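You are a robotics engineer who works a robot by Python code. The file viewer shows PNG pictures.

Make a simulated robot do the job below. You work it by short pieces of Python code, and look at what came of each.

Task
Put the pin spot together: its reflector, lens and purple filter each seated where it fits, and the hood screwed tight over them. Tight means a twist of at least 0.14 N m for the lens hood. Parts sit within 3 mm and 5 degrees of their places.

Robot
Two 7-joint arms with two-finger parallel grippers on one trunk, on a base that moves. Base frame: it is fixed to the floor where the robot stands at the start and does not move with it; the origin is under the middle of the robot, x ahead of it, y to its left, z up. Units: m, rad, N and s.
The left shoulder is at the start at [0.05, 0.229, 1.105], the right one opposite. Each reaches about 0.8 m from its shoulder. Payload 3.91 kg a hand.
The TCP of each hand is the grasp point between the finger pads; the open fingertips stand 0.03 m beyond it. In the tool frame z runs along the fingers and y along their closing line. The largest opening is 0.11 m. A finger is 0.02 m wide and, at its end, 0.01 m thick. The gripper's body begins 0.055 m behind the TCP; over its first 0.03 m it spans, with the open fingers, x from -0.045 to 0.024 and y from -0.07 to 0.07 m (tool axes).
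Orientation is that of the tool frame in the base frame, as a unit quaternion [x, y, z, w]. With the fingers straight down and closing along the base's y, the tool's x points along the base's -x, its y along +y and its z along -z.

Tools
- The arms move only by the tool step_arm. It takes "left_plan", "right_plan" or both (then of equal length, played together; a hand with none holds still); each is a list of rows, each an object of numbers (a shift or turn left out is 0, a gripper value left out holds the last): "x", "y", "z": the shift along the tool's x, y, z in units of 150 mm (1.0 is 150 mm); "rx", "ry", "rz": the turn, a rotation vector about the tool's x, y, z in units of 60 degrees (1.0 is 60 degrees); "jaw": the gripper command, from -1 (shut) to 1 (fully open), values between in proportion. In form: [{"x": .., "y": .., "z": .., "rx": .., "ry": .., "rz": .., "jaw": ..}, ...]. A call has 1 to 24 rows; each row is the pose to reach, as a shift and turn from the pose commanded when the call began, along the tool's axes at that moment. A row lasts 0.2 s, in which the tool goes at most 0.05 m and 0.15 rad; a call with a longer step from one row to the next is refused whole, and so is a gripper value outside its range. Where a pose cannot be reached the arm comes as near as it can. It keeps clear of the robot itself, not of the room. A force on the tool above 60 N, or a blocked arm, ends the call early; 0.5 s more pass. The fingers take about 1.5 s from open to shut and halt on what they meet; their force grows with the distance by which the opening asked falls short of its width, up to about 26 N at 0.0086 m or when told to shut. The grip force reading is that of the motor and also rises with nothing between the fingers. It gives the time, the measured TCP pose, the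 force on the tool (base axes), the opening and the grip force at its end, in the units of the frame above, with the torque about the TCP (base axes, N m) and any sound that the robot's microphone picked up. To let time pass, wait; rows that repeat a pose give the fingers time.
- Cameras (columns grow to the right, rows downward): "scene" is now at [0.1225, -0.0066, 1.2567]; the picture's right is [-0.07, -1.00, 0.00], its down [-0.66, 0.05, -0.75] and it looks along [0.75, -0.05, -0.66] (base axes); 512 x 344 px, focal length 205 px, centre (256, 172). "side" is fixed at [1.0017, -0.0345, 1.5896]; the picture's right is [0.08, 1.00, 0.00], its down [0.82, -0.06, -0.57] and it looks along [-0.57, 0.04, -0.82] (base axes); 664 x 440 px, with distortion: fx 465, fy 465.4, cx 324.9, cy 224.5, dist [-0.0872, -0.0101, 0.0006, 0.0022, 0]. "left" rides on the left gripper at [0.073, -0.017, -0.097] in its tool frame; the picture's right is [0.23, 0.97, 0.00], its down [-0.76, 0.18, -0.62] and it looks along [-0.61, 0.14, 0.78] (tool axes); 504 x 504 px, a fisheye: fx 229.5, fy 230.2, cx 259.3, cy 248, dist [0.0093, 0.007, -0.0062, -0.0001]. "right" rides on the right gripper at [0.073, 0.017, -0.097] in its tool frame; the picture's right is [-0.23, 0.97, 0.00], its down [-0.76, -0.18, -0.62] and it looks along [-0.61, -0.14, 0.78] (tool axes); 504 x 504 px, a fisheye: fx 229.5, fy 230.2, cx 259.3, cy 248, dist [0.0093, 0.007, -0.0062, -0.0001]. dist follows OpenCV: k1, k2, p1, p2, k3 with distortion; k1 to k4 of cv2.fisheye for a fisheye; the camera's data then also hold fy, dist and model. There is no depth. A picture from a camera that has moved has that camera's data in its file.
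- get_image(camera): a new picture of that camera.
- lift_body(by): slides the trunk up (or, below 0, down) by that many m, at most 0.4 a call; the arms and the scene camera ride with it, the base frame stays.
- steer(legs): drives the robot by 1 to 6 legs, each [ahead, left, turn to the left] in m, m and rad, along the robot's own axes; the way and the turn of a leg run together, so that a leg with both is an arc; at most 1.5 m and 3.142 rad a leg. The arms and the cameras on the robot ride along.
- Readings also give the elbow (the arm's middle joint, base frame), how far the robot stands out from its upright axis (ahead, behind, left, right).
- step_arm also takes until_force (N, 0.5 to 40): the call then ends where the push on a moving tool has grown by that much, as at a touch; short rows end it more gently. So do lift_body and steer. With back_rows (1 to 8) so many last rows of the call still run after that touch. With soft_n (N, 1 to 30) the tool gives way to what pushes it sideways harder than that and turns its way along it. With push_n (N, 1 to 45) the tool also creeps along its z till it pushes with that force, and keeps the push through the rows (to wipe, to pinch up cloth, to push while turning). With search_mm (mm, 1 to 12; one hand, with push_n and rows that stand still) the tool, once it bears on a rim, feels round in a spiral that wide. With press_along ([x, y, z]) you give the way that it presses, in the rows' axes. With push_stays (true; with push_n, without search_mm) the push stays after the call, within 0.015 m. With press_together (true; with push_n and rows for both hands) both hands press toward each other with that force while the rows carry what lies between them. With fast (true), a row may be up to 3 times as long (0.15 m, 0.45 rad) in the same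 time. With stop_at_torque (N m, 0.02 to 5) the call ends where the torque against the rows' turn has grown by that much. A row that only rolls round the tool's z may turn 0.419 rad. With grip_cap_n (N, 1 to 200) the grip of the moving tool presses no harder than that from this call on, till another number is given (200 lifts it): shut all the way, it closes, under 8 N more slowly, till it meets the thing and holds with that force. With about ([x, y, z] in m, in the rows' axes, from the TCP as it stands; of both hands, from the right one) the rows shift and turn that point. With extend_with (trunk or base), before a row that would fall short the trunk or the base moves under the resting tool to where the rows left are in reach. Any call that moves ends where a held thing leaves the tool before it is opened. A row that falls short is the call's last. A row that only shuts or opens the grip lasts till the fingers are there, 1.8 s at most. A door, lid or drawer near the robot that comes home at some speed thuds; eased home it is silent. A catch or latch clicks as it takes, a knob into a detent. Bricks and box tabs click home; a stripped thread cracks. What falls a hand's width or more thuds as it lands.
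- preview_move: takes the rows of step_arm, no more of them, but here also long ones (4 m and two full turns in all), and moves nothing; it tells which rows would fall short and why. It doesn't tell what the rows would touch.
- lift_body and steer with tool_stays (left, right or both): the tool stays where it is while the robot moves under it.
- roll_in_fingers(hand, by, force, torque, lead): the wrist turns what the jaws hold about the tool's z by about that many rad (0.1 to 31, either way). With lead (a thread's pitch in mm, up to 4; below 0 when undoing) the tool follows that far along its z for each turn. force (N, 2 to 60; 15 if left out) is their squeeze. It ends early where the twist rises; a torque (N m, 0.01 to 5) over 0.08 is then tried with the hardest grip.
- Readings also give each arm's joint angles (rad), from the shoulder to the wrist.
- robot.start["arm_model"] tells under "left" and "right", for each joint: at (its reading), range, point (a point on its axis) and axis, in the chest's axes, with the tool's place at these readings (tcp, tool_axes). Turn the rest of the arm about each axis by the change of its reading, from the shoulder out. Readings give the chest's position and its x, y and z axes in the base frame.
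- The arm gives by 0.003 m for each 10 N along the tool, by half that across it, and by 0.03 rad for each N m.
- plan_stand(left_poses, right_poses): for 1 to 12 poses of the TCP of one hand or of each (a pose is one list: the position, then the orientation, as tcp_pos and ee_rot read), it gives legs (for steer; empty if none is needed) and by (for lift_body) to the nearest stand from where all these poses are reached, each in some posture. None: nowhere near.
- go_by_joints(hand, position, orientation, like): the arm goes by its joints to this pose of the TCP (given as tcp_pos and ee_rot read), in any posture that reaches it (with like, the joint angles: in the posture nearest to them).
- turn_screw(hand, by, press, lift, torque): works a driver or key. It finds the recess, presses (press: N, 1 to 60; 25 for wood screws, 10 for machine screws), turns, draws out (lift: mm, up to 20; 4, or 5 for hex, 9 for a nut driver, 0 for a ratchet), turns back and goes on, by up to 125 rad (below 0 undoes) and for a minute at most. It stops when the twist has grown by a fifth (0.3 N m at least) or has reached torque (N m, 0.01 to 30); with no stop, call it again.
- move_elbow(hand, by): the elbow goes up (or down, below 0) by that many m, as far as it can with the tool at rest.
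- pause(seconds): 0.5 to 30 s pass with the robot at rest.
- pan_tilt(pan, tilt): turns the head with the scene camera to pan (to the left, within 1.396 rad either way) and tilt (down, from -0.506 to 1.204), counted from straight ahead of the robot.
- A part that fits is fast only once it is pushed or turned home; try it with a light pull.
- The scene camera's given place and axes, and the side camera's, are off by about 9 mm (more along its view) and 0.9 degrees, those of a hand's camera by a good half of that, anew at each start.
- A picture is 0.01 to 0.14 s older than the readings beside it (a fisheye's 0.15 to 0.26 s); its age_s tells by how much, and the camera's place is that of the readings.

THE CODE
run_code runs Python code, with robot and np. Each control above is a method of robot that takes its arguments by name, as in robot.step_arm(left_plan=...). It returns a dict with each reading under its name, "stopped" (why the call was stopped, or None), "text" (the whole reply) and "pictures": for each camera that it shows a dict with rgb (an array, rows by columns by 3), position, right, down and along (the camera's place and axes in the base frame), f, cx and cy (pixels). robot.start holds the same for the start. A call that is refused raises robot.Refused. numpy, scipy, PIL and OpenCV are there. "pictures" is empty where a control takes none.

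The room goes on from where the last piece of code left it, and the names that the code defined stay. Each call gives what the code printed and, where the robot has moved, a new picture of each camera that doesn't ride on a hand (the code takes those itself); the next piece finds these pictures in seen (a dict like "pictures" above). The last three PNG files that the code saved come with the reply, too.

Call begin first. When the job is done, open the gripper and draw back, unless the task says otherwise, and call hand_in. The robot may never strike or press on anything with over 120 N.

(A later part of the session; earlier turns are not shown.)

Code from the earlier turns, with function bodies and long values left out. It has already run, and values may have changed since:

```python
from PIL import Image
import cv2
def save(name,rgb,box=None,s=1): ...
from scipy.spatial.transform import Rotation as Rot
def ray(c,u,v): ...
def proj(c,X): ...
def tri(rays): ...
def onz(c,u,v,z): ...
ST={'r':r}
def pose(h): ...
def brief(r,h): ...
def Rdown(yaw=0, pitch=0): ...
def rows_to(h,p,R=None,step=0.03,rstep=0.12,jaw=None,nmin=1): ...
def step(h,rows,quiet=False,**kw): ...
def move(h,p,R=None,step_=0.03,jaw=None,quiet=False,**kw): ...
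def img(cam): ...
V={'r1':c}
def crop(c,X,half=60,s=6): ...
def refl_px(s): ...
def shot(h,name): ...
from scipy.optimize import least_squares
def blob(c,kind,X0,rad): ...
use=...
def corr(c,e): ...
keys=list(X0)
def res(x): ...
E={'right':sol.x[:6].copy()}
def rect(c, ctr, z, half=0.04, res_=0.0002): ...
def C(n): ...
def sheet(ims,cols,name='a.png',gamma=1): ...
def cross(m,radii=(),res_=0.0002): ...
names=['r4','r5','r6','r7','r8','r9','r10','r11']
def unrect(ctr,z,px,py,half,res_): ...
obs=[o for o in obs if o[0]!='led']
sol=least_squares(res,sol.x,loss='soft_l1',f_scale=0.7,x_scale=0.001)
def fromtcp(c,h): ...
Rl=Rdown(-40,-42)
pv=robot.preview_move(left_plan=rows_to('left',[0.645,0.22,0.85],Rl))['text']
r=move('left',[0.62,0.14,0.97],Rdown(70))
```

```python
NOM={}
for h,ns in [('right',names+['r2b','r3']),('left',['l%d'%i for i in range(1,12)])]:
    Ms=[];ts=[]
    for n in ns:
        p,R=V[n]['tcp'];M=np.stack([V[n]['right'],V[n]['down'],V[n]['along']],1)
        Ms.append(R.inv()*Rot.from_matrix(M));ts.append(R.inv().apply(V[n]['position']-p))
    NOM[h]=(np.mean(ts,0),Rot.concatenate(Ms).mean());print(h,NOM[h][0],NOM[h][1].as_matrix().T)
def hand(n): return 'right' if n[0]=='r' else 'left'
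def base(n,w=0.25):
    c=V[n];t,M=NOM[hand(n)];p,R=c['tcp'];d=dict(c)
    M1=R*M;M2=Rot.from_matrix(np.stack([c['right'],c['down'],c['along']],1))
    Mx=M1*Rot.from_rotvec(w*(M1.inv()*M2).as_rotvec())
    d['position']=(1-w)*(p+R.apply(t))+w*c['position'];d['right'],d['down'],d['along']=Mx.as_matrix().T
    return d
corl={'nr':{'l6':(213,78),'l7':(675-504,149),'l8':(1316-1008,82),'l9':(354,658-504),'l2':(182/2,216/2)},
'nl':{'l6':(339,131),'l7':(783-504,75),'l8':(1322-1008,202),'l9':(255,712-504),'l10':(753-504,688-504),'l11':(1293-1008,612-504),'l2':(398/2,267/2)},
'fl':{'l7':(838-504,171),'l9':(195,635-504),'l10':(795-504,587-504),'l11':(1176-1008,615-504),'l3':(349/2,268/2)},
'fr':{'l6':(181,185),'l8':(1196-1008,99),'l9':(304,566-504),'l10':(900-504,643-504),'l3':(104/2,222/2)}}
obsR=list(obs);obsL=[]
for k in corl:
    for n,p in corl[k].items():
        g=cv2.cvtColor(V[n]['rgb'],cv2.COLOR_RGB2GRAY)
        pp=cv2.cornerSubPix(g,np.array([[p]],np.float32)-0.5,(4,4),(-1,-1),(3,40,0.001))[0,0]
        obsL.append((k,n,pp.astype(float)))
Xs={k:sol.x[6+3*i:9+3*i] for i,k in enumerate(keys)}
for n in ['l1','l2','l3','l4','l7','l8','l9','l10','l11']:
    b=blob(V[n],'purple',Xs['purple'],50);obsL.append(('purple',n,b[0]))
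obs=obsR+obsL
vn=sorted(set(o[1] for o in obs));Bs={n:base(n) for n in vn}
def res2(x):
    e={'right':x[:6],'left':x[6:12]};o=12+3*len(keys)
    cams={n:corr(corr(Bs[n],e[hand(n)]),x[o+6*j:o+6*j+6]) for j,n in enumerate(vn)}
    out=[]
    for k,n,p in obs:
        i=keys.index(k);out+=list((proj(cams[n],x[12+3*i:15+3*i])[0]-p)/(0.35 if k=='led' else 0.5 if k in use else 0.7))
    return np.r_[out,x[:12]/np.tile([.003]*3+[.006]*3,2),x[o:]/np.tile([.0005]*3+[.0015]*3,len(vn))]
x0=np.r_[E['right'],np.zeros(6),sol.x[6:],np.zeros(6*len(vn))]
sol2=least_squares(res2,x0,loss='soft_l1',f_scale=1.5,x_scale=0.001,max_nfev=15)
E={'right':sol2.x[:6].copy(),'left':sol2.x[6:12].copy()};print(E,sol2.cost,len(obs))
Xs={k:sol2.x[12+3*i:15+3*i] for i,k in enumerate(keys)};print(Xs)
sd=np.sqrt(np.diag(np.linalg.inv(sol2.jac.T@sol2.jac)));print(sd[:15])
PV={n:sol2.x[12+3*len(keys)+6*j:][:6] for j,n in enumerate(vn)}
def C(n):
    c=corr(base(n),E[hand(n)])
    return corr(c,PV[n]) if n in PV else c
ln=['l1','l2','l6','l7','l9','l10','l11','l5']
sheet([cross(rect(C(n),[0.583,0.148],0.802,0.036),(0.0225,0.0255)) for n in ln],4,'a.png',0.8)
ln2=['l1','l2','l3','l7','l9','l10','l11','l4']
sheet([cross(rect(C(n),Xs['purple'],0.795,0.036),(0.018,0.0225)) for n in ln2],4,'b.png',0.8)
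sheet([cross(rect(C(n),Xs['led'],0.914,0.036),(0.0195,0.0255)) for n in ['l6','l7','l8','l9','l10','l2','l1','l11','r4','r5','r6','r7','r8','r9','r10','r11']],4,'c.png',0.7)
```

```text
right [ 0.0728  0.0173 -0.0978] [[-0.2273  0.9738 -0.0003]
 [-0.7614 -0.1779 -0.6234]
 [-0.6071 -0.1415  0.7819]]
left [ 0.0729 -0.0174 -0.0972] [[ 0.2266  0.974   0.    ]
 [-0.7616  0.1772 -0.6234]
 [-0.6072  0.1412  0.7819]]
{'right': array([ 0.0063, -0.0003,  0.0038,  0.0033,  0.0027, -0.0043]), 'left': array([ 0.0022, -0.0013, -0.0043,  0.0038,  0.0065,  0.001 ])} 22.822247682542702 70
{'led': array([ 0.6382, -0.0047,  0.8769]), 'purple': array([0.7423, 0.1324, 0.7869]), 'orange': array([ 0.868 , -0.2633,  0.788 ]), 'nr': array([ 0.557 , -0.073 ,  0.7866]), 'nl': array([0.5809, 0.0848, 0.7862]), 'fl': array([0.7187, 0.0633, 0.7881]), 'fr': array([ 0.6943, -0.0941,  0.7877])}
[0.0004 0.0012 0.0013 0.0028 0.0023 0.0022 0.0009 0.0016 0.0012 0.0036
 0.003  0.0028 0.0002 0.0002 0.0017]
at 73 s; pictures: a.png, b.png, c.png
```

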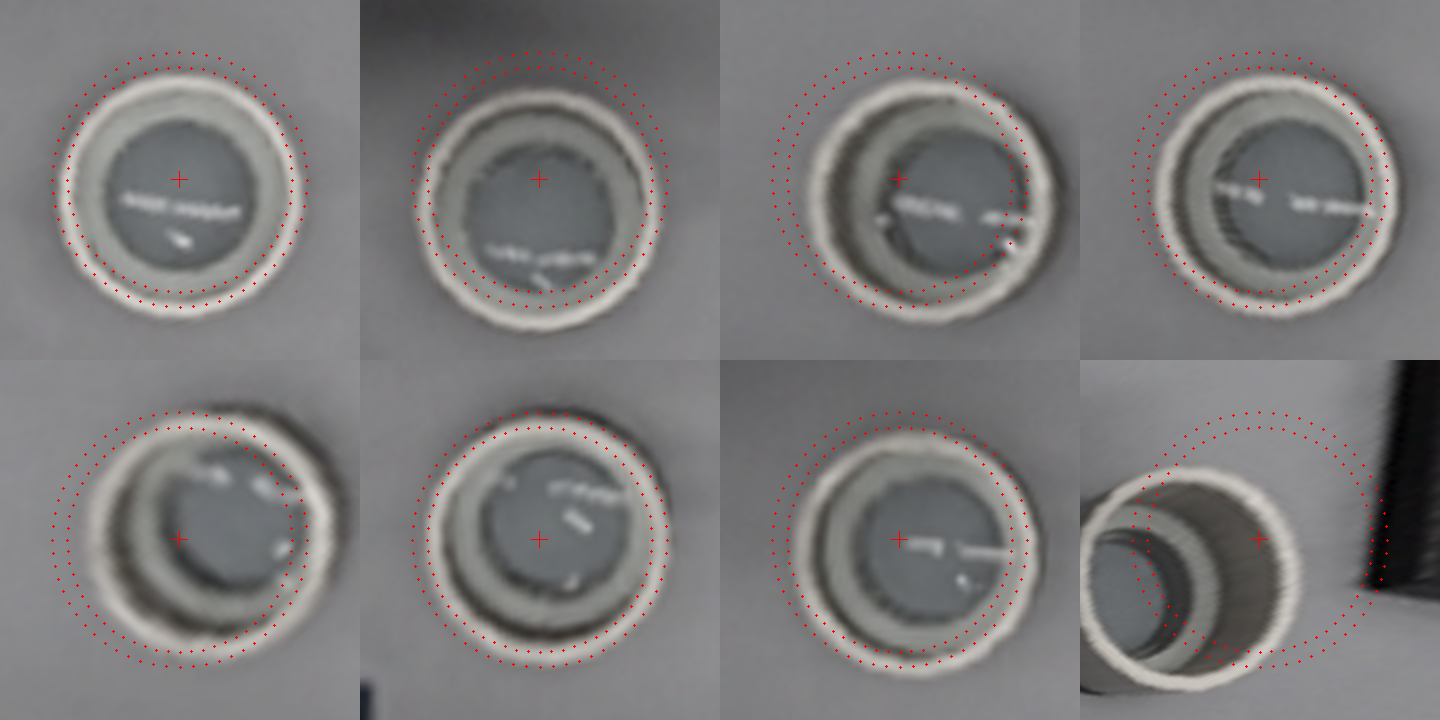

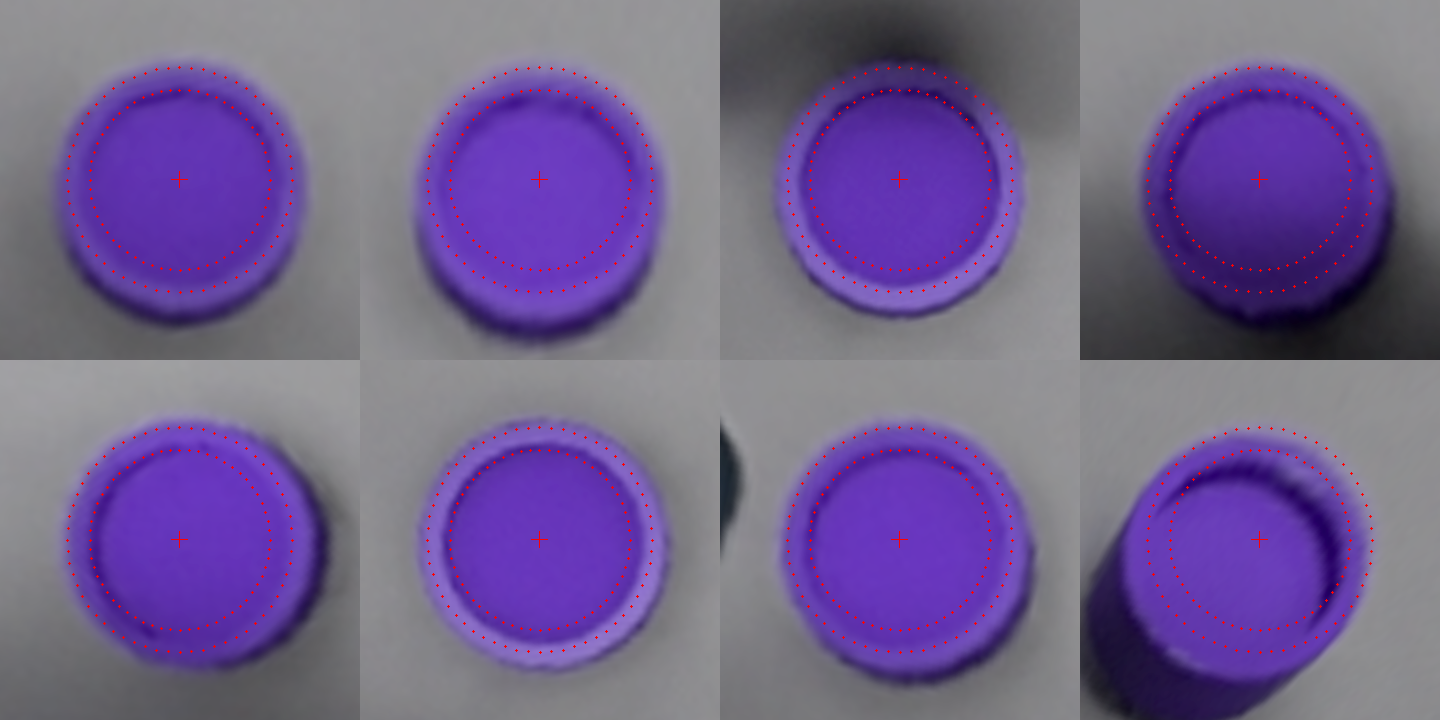

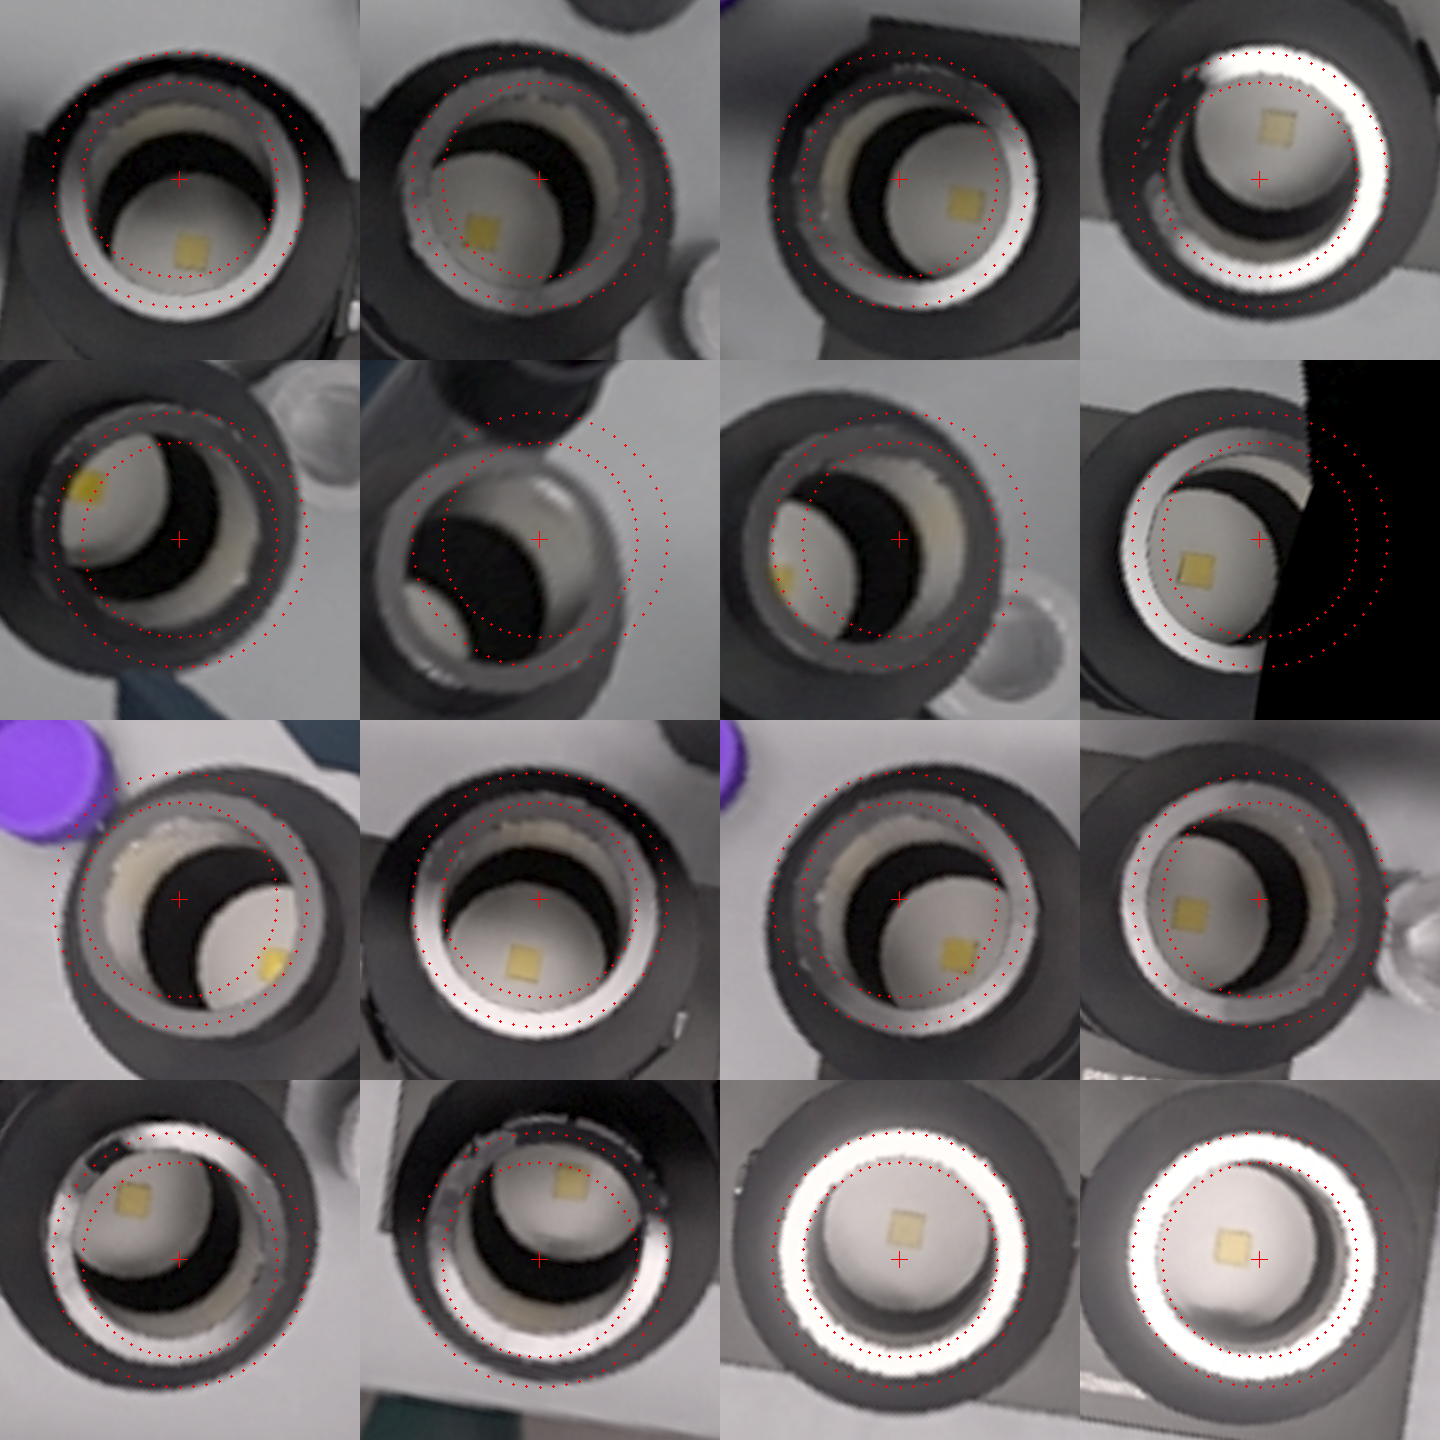

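```python
def tri_rect(d,ctr,z,half=0.036,res_=0.0002):
    rays=[]
    for n,p in d.items():
        o=C(n)['position'];X=unrect(ctr,z,*p,half,res_);v=X-o;rays.append((o,v/np.linalg.norm(v)))
    X,e=tri(rays);print(X,np.round(np.array(e)*1000,1));return X
LENS=tri_rect({'l1':(181,197),'l2':(181,210),'l6':(213,201),'l7':(197,196),'l9':(211,169),'l10':(188,180),'l11':(197,192),'l5':(104,218)},[0.583,0.148],0.802)
NECK=tri_rect({'l6':(181,197),'l7':(162,192),'l8':(194,187),'l9':(185,167),'r4':(200,193),'r5':(175,194),'r6':(196,193),'r7':(161,182),'r10':(182,172),'r11':(173,176),'l2':(140,209),'l1':(148,186)},Xs['led'],0.914)
# park left, touch table with right (closed fingers) at a free spot
r=move('left',[0.62,0.27,1.0],Rdown(0))
r=move('right',[0.63,-0.25,0.845],Rdown(0),jaw=-0.1)
r=move('right',[0.63,-0.25,0.80],Rdown(0),step_=0.002,until_force=3)
print(r['text'])
```

```text
[0.5795 0.1477 0.7923] [0.2 0.5 0.5 0.1 1.6 0.8 0.2 0.6]
[ 0.6383 -0.0045  0.9064] [0.2 0.5 0.6 0.6 0.7 0.1 0.6 0.1 0.5 0.2 0.3 0.7]
left t 75.1 pos [0.6198 0.2691 1.0002] q [-0.001  1.    -0.002  0.001] F [0.4, 0.0, -0.3] T [0.0, 0.01, 0.02] w 0.1099 gf 0.1 stopped None
right t 76.8 pos [ 0.6269 -0.2517  0.8458] q [-0.003  1.     0.     0.001] F [-0.4, 0.3, -0.2] T [0.01, -0.01, -0.01] w 0.0503 gf 0.1 stopped None
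right t 81.3 pos [ 0.6313 -0.2503  0.8101] q [0.    1.    0.    0.001] F [-0.5, -0.1, 0.2] T [0.03, 0.0, 0.0] w 0.0503 gf 0.0 stopped stopped in row 20 (right hand): the force on the tool changed by as much as was asked; the commanded pose now lies on the row's line, as far along as the tool got
time: 81.3
left_tcp_pos: [0.6197, 0.2687, 1.0]
left_ee_rot: [-0.002, 1.0, -0.001, 0.001]
left_wrist_force: [0.5, 0.1, 0.3]
left_wrist_torque: [0.02, 0.01, -0.02]
left_grip_width: 0.1099
left_grip_force: 0.1
left_joint angles: [2.145, 1.225, -1.888, 2.264, -1.281, 1.621, -2.124]
left_elbow: [0.444, 0.5141, 1.1687]
right_tcp_pos: [0.6313, -0.2503, 0.8101]
right_ee_rot: [0.0, 1.0, 0.0, 0.001]
right_wrist_force: [-0.5, -0.1, 0.2]
right_wrist_torque: [0.03, 0.0, 0.0]
right_grip_width: 0.0503
right_grip_force: 0.0
right_joint angles: [1.36, 1.136, -1.726, 2.206, -1.855, 1.347, -2.032]
right_elbow: [0.4831, -0.502, 1.0718]
right joints allow a turn about the tool's z of: [5.061, -0.873]
trunk travel left (down, up): [-0.326, 0.177]
robot x, y, heading: [0.2913, -0.0022, 0.002]
stands out: [0.387, 0.295, 0.579, 0.565]
chest position: [0.2888, -0.0002, 1.1058]
chest axes: [[1.0, 0.0011, 0.0], [-0.0011, 1.0, 0.0], [0.0, 0.0, 1.0]]
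head pan, tilt: [-0.07, 0.726]
stopped in row 20 (right hand): the force on the tool changed by as much as was asked; the commanded pose now lies on the row's line, as far along as the tool got
at 81 s; pictures: scene, side
```

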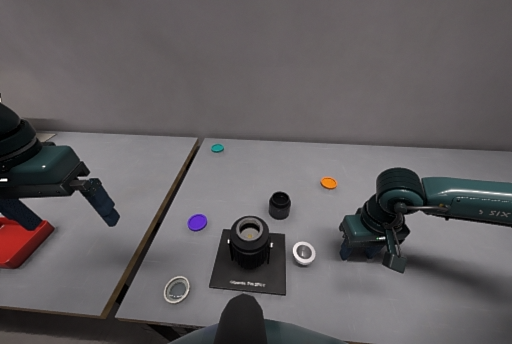

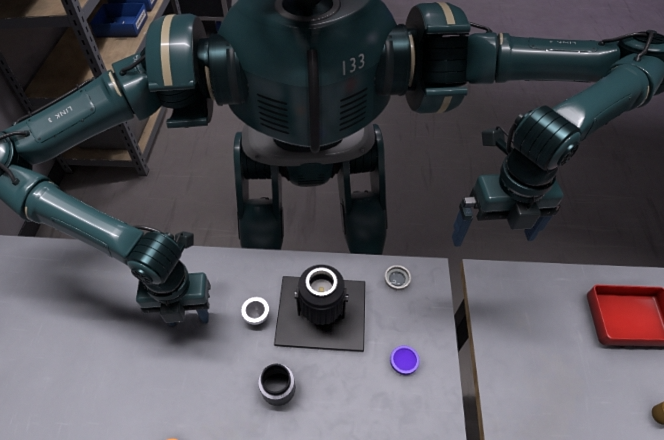

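```python
r=move('right',[0.63,-0.25,0.83],Rdown(0),step_=0.01); shot('right','r12')
r=move('right',[0.65,-0.25,0.89],Rdown(0),jaw=1)
Rr=Rdown(42,-42)
pv=robot.preview_move(right_plan=rows_to('right',[0.65,-0.20,0.87],Rr))['text'];print(pv)
if 'every row' in pv:
    r=move('right',[0.65,-0.22,0.89],Rr)
    r=move('right',[0.65,-0.20,0.85],Rr,step_=0.02); shot('right','r13')
def vrect(c,ctr,z0,z1,half=0.04,res_=0.0002):
    # resample on the vertical plane through ctr that faces the camera
    d=np.array(ctr[:2])-c['position'][:2];d/=np.linalg.norm(d);s=np.array([d[1],-d[0]])
    a=np.arange(-half,half+1e-9,res_);zz=np.arange(z1,z0-1e-9,-res_);A,Z=np.meshgrid(a,zz)
    X=np.stack([ctr[0]+s[0]*A.ravel(),ctr[1]+s[1]*A.ravel(),Z.ravel()],1)
    uv=proj(c,X).astype(np.float32)
    return cv2.remap(c['rgb'],uv[:,0].reshape(A.shape),uv[:,1].reshape(A.shape),cv2.INTER_CUBIC)
def circ(ctr,z,r_,n=72):
    a=np.linspace(0,2*np.pi,n,endpoint=False);return np.stack([ctr[0]+r_*np.cos(a),ctr[1]+r_*np.sin(a),np.full(n,z)],1)
def overlay(c,X,circles,half=60,s=8,gamma=0.7,rot=True):
    u,v=proj(c,X)[0];u=int(round(u));v=int(round(v))
    m=np.array(crop(c,X,half,s));m=(255*(m/255.)**gamma).astype(np.uint8)
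    cols=[(255,0,0),(0,255,0),(0,160,255),(255,255,0),(255,0,255),(0,255,255)]
    for j,pts_ in enumerate(circles):
        for a,b in proj(c,pts_): cv2.circle(m,(int(round((a-(u-half)+.5)*s-.5)),int(round((b-(v-half)+.5)*s-.5))),2,cols[j%6],-1)
    return m[::-1,::-1].copy() if rot else m
REF=np.array([0.6345,-0.125,0.803])
save('a.png',V['r13']['rgb'][::-1,::-1],None,2)
Image.fromarray(overlay(C('r13'),REF-[0,0,0.008],[circ(REF,0.803,0.025),circ(REF,0.797,0.025),circ(REF,0.78,0.012)])).save('b.png')
sheet([cross(rect(C(n),REF,0.803,0.036),(0.017,0.025)) for n in ['r4','r6','r9','r10','r12','r13','l8','l9']],4,'c.png')
```

```text
right t 82.1 pos [ 0.63   -0.2483  0.8303] q [ 0.001  1.    -0.001  0.001] F [0.5, 0.2, 0.2] T [0.01, 0.01, 0.0] w 0.0503 gf 0.0 stopped None
right t 83.7 pos [ 0.6481 -0.2497  0.8907] q [-0.001  1.     0.    -0.003] F [0.3, -0.2, 0.0] T [0.0, 0.02, -0.03] w 0.11 gf 0.0 stopped None
every row is in reach
right t 85.9 pos [ 0.6512 -0.2204  0.8899] q [-0.336  0.87   0.128  0.337] F [-0.1, -0.1, 0.4] T [0.0, -0.01, -0.02] w 0.11 gf 0.1 stopped None
right t 87.0 pos [ 0.65   -0.1984  0.8494] q [-0.331  0.873  0.129  0.334] F [0.5, 1.1, 0.4] T [0.0, -0.03, 0.03] w 0.11 gf 0.1 stopped None
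at 87 s; pictures: scene, side, a.png, b.png, c.png
```

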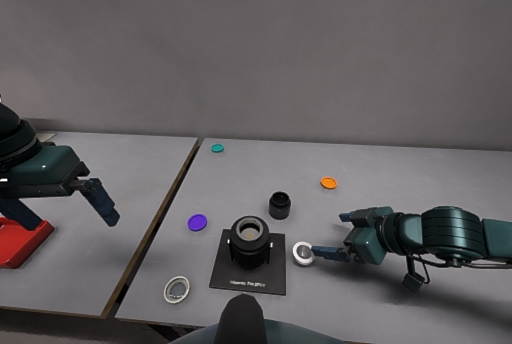

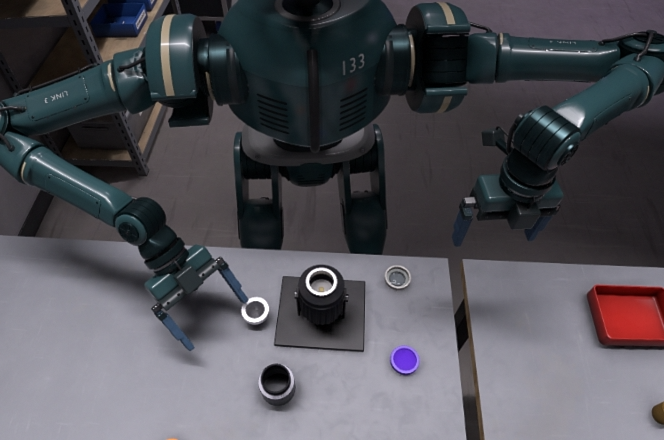

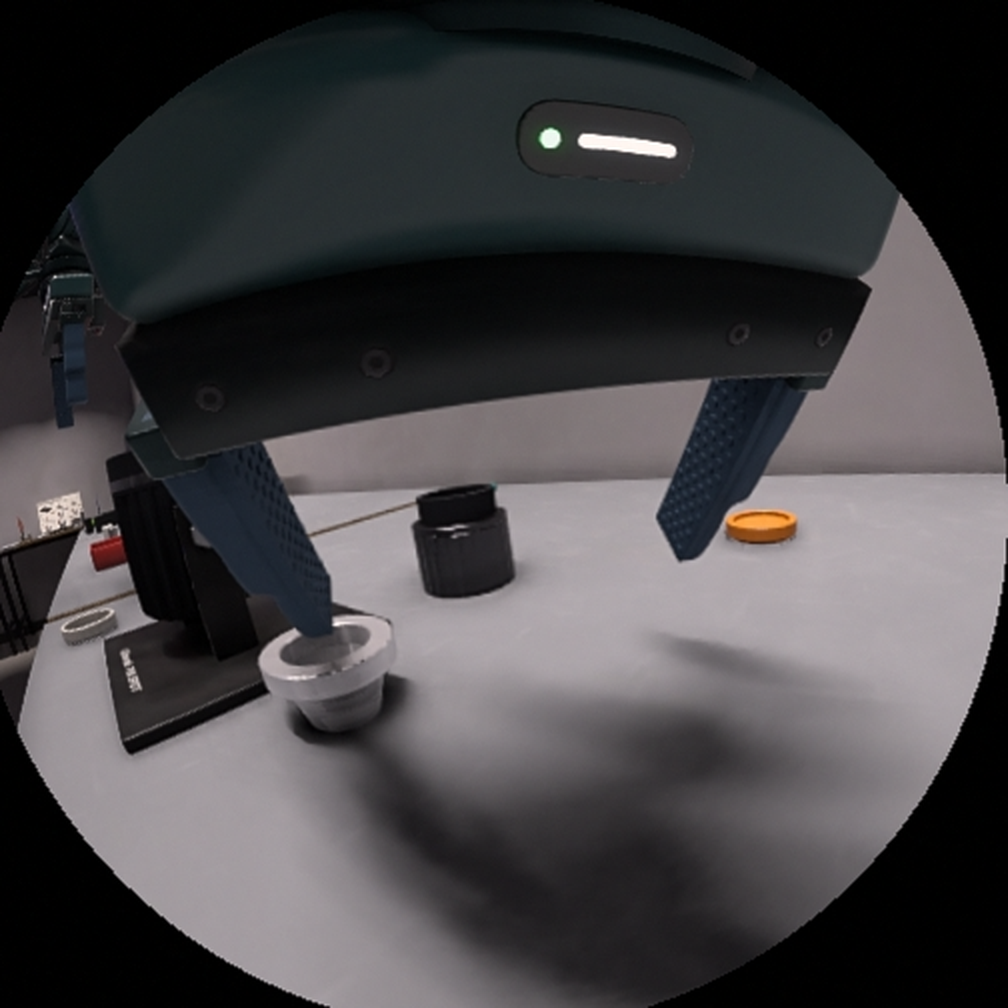

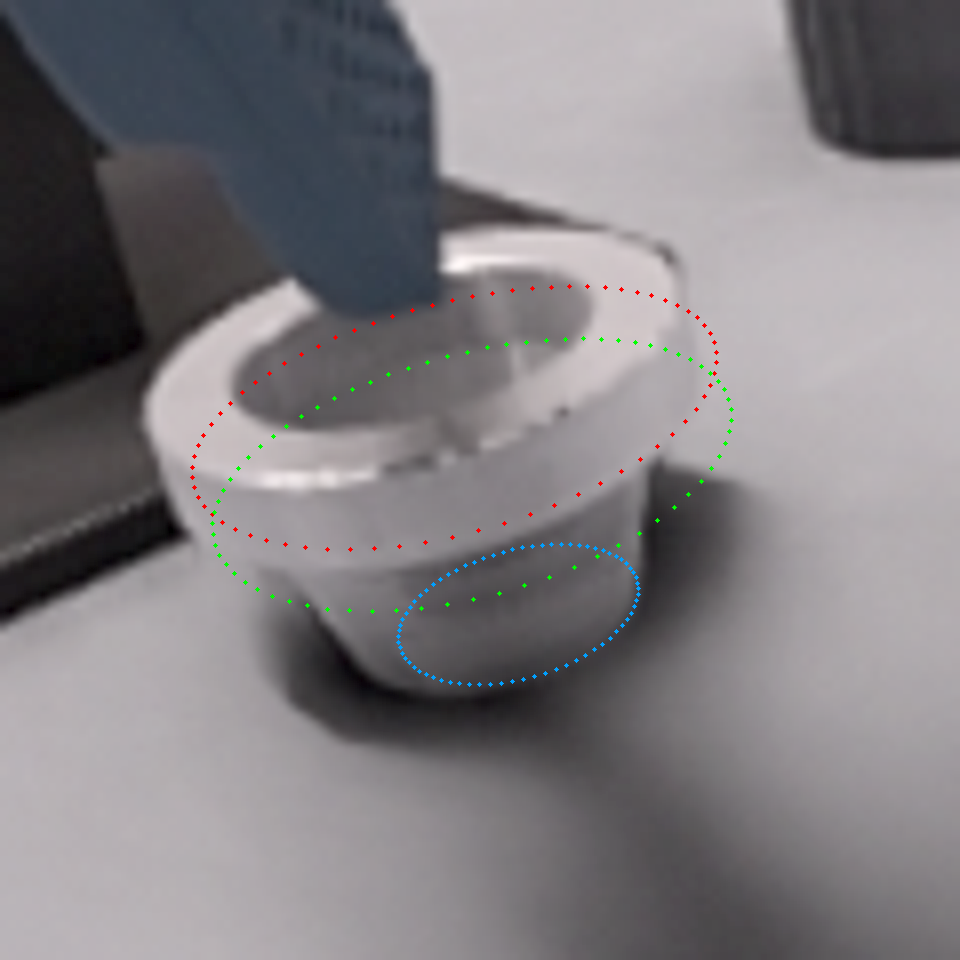

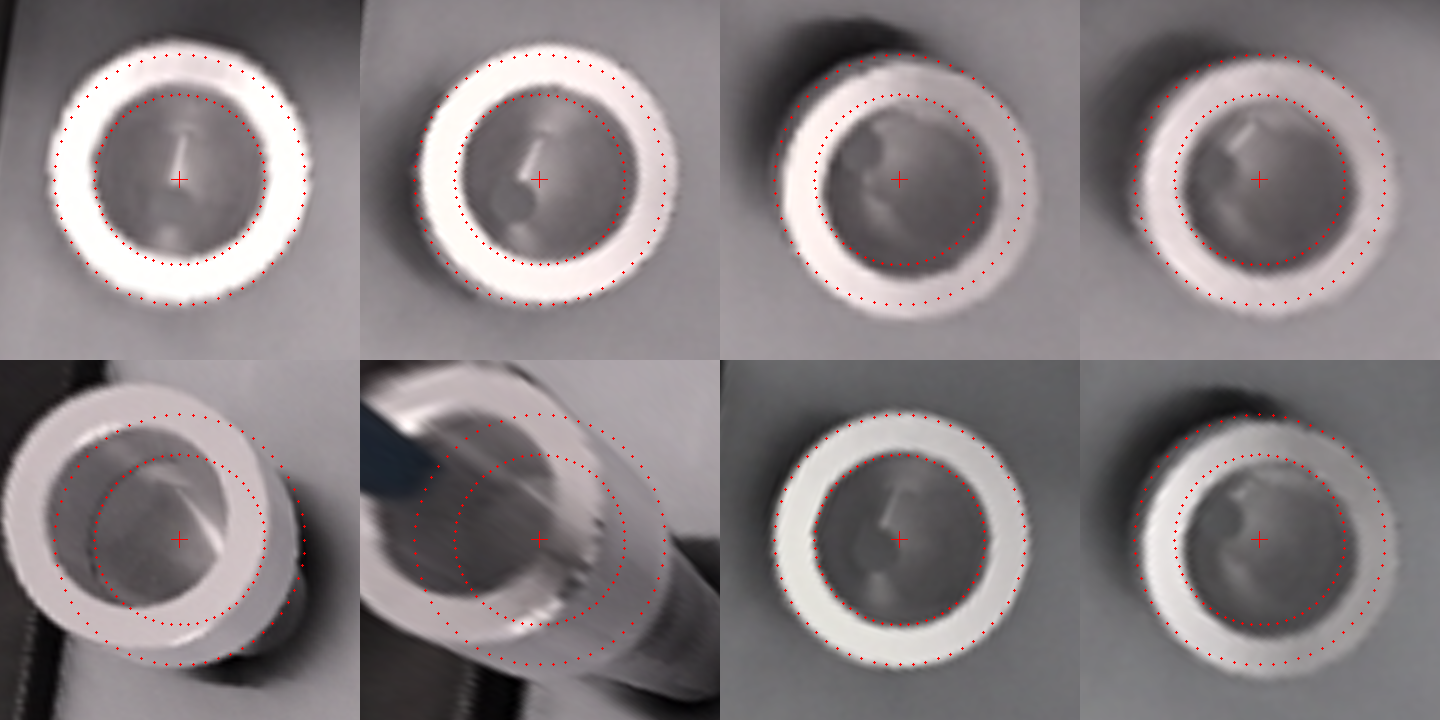

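```python
r=move('right',[0.65,-0.22,0.90],Rr,step_=0.02)
REF=tri_rect({'r4':(180,172),'r6':(190,174),'r9':(189,189),'r10':(191,186),'r12':(137,156),'r13':(105,143),'l8':(182,180),'l9':(190,189)},[0.6345,-0.125],0.803)
Image.fromarray(overlay(C('r13'),REF-[0,0,0.014],[circ(REF,REF[2],0.025),circ(REF,REF[2]-0.008,0.025),circ(REF,0.78,0.012),circ(REF,REF[2]-0.008,0.019)])).save('a.png')
HOOD=np.array([0.771,-0.088,0.84])
sheet([overlay(C('r13'),HOOD-[0,0,0.03],[circ(HOOD,0.84,0.023),circ(HOOD,0.825,0.028),circ(HOOD,0.78,0.028)],45,8),overlay(C('r2b'),HOOD-[0,0,0.03],[circ(HOOD,0.84,0.023),circ(HOOD,0.825,0.028),circ(HOOD,0.78,0.028)],45,8)],2,'b.png')
Image.fromarray(overlay(C('l4'),NECK-[0,0,0.06],[circ(NECK,NECK[2],0.025),circ(NECK,0.897,0.04),circ(NECK,0.86,0.05)],90,5,0.5)).save('c.png')
```

```text
right t 88.5 pos [ 0.6502 -0.22    0.9002] q [-0.335  0.872  0.13   0.334] F [0.5, 0.6, -0.9] T [0.0, -0.02, -0.04] w 0.11 gf 0.1 stopped None
[ 0.6341 -0.1243  0.8103] [0.3 0.8 0.8 0.2 1.  1.2 0.3 0.2]
at 88 s; pictures: scene, side, a.png, b.png, c.png
```

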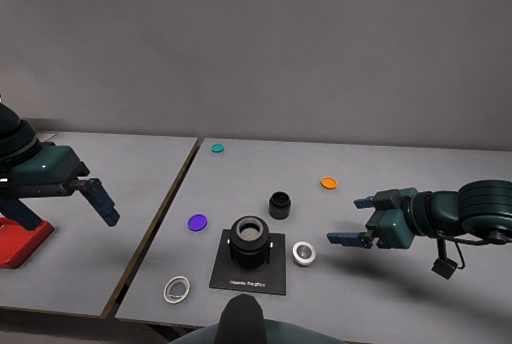

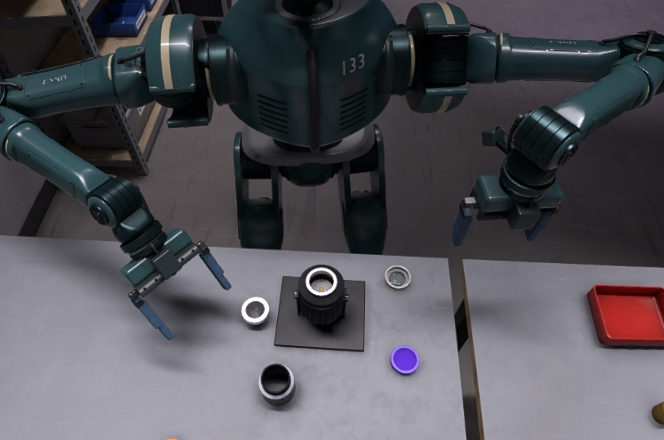

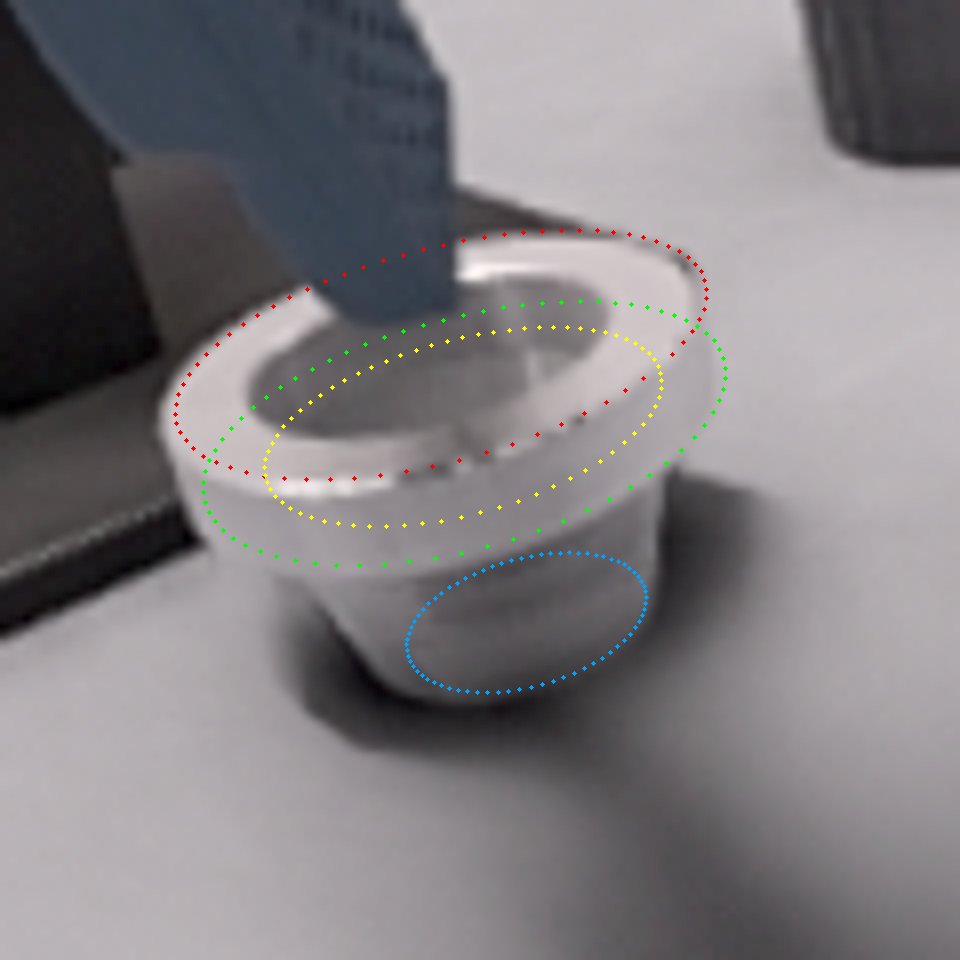

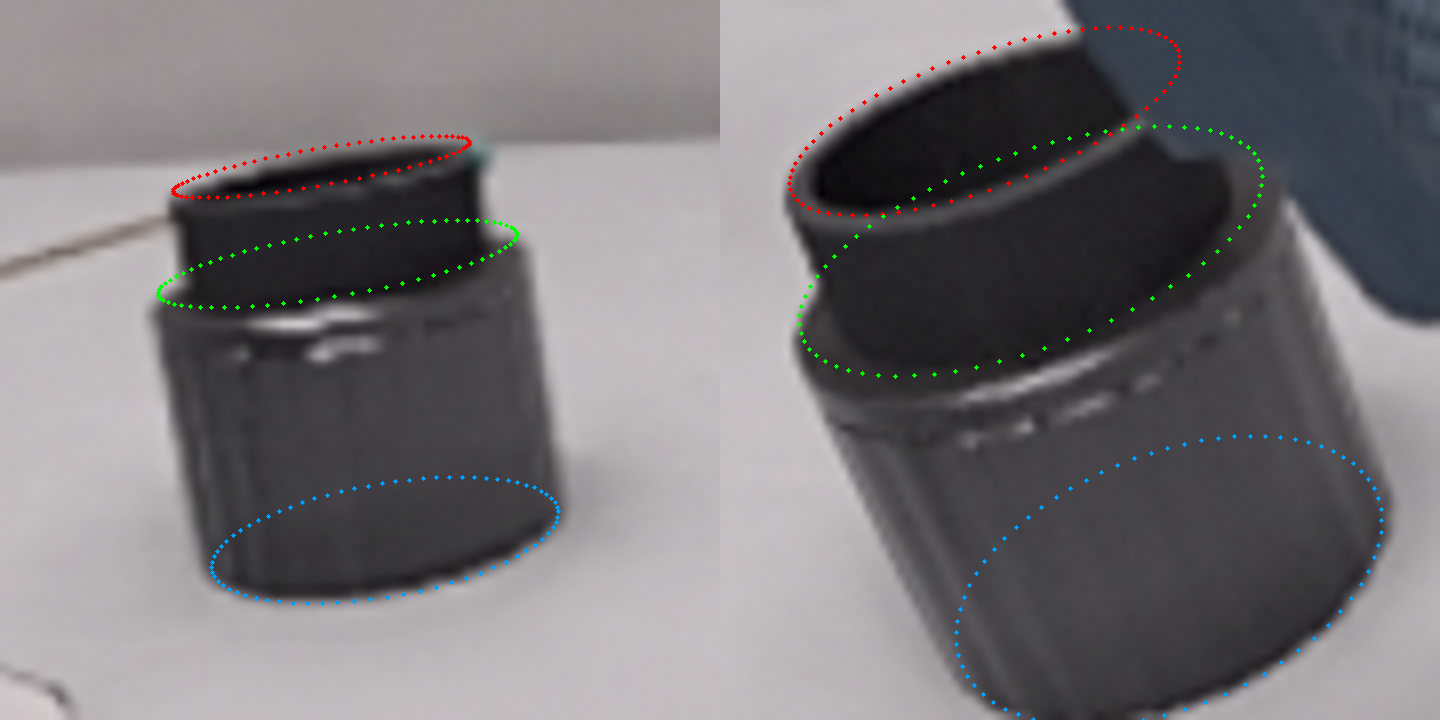

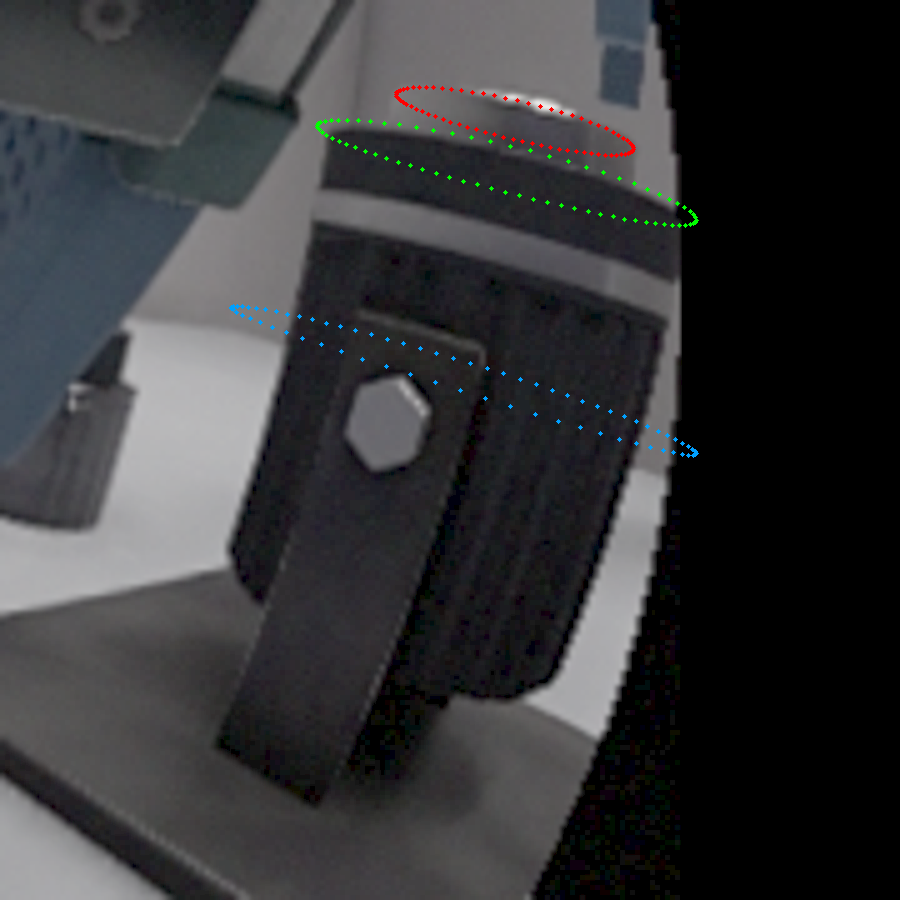

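```python
CMD={}
def cmd(h): return CMD.get(h) or pose(h)
def rows_to(h,p,R=None,step=0.03,rstep=0.12,jaw=None,nmin=1,hold=0):
    p0,R0=cmd(h)
    d=R0.inv().apply(np.array(p)-p0)
    rv=(R0.inv()*R).as_rotvec() if R is not None else np.zeros(3)
    n=int(max(nmin,np.ceil(np.linalg.norm(d)/step),np.ceil(np.linalg.norm(rv)/rstep)))
    rows=[]
    for i in list(range(1,n+1))+[n]*hold:
        f=i/n
        row=dict(zip(['x','y','z','rx','ry','rz'],[float(x) for x in list(d*f/0.15)+list(rv*f/(np.pi/3))]))
        if jaw is not None: row['jaw']=float(jaw)
        rows.append(row)
    return rows
def step(h,rows,quiet=False,blend=0.35,**kw):
    p0,R0=cmd(h)
    r=robot.step_arm(**{h+'_plan':rows},**kw);ST['r']=r
    L=rows[-1];g=lambda ks:np.array([L.get(k,0) for k in ks])
    p=p0+R0.apply(g('xyz')*0.15);R=R0*Rot.from_rotvec(g(['rx','ry','rz'])*np.pi/3)
    pm,Rm=pose(h)
    if r['stopped'] or any(k in kw for k in ['push_n','soft_n']) or np.linalg.norm(pm-p)>0.006: CMD[h]=(pm,Rm)
    elif np.linalg.norm(g('xyz'))*0.15+np.linalg.norm(g(['rx','ry','rz']))*0.1<0.004: CMD[h]=(p,R)
    else: CMD[h]=(p+blend*(pm-p),R*Rot.from_rotvec(blend*(R.inv()*Rm).as_rotvec()))
    if not quiet: brief(r,h)
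    for ln_ in r['text'].split('\n'):
        if 'sound' in ln_ or 'heard' in ln_ or 'short' in ln_: print('  !!',ln_)
    return r
def J(w): return float(w/0.055-1)
def grip(h,jaw,**kw): return step(h,[{'jaw':jaw}]*2,**kw)
r=move('right',[0.64,-0.18,0.94],Rdown(0))
r=move('right',[0.634,-0.1243,0.93],Rdown(0),jaw=J(0.072))
r=move('right',[0.634,-0.1243,0.865],Rdown(0),step_=0.012,until_force=4)
shot('right','r14')
save('a.png',V['r14']['rgb'][::-1,::-1],None,2)
sheet([cross(rect(C('r14'),REF,0.810,0.036,0.0001),(0.017,0.025),0.0001)],1,'b.png')
```

```text
right t 90.8 pos [ 0.6411 -0.182   0.9398] q [ 0.001  1.    -0.002 -0.002] F [0.5, 0.5, -0.1] T [0.02, -0.02, -0.03] w 0.11 gf 0.1 stopped None
right t 91.7 pos [ 0.635  -0.1256  0.9298] q [ 0.002  1.    -0.001  0.003] F [-0.5, -0.4, 0.4] T [0.02, -0.03, -0.01] w 0.072 gf 0.0 stopped None
right t 94.8 pos [ 0.6316 -0.1245  0.8639] q [-0.003  1.     0.     0.002] F [-0.1, -0.1, -0.6] T [-0.02, 0.02, -0.01] w 0.072 gf 0.1 stopped None
at 95 s; pictures: scene, side, a.png, b.png
```

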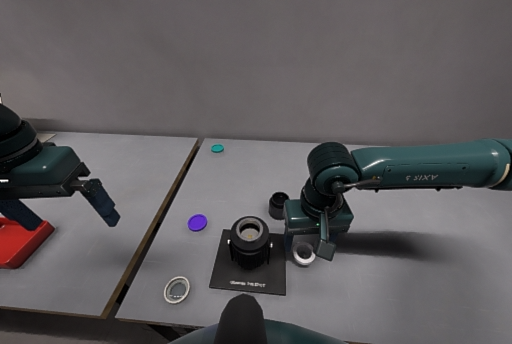

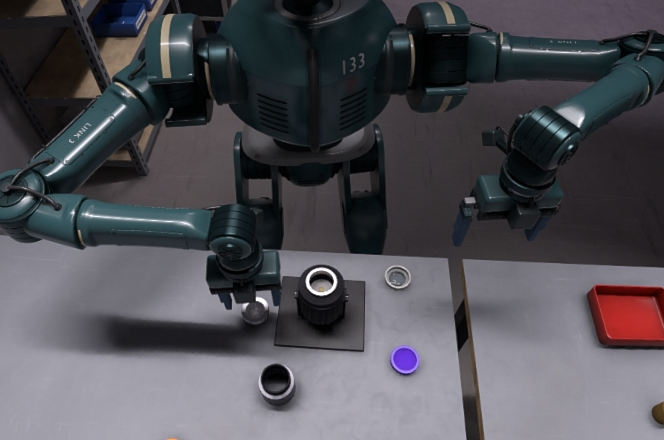

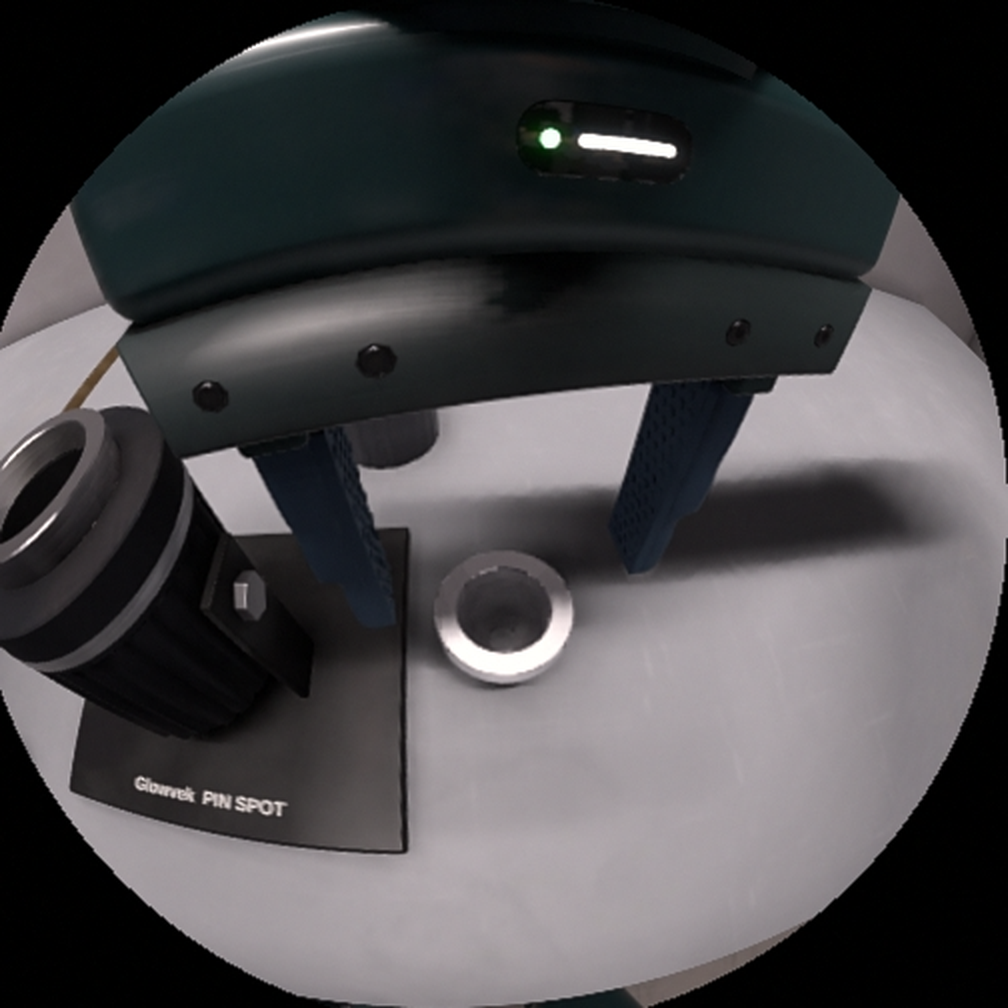

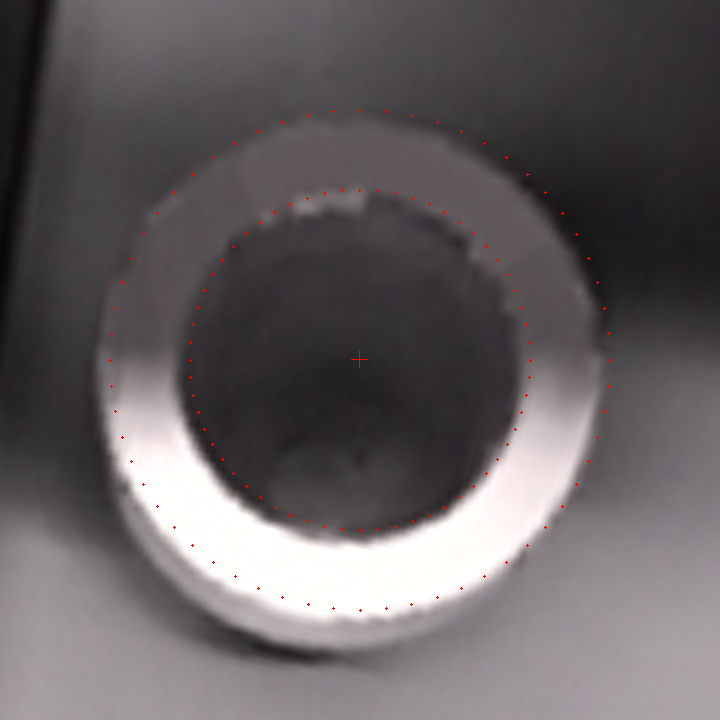

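```python
r=move('right',[0.634,-0.1237,0.8325],Rdown(0),step_=0.005,until_force=4)
shot('right','r15')
print(pose('right')[0],cmd('right')[0])
save('a.png',V['r15']['rgb'][::-1,::-1],None,2)
def tips(n,w):
    p,R=V[n]['tcp']
    return np.array([p+R.apply([x,s*w/2,z]) for s in (1,-1) for x,z in [(0.01,0.03),(0.005,0.03),(0,0.03),(-0.005,0.03),(-0.01,0.03),(0.01,0.02),(0.01,0.01),(0.01,0)]])
Image.fromarray(overlay(C('r15'),REF,[circ(REF,0.81,0.025),circ(REF,0.802,0.025),tips('r15',0.072)],80,6)).save('b.png')
```

```text
right t 97.0 pos [ 0.6345 -0.124   0.8333] q [-0.003  1.     0.     0.002] F [-0.1, 0.6, -0.4] T [0.02, -0.05, -0.01] w 0.072 gf 0.0 stopped None
[ 0.6345 -0.1241  0.8335] [ 0.6342 -0.1238  0.8328]
at 98 s; pictures: scene, side, a.png, b.png
```

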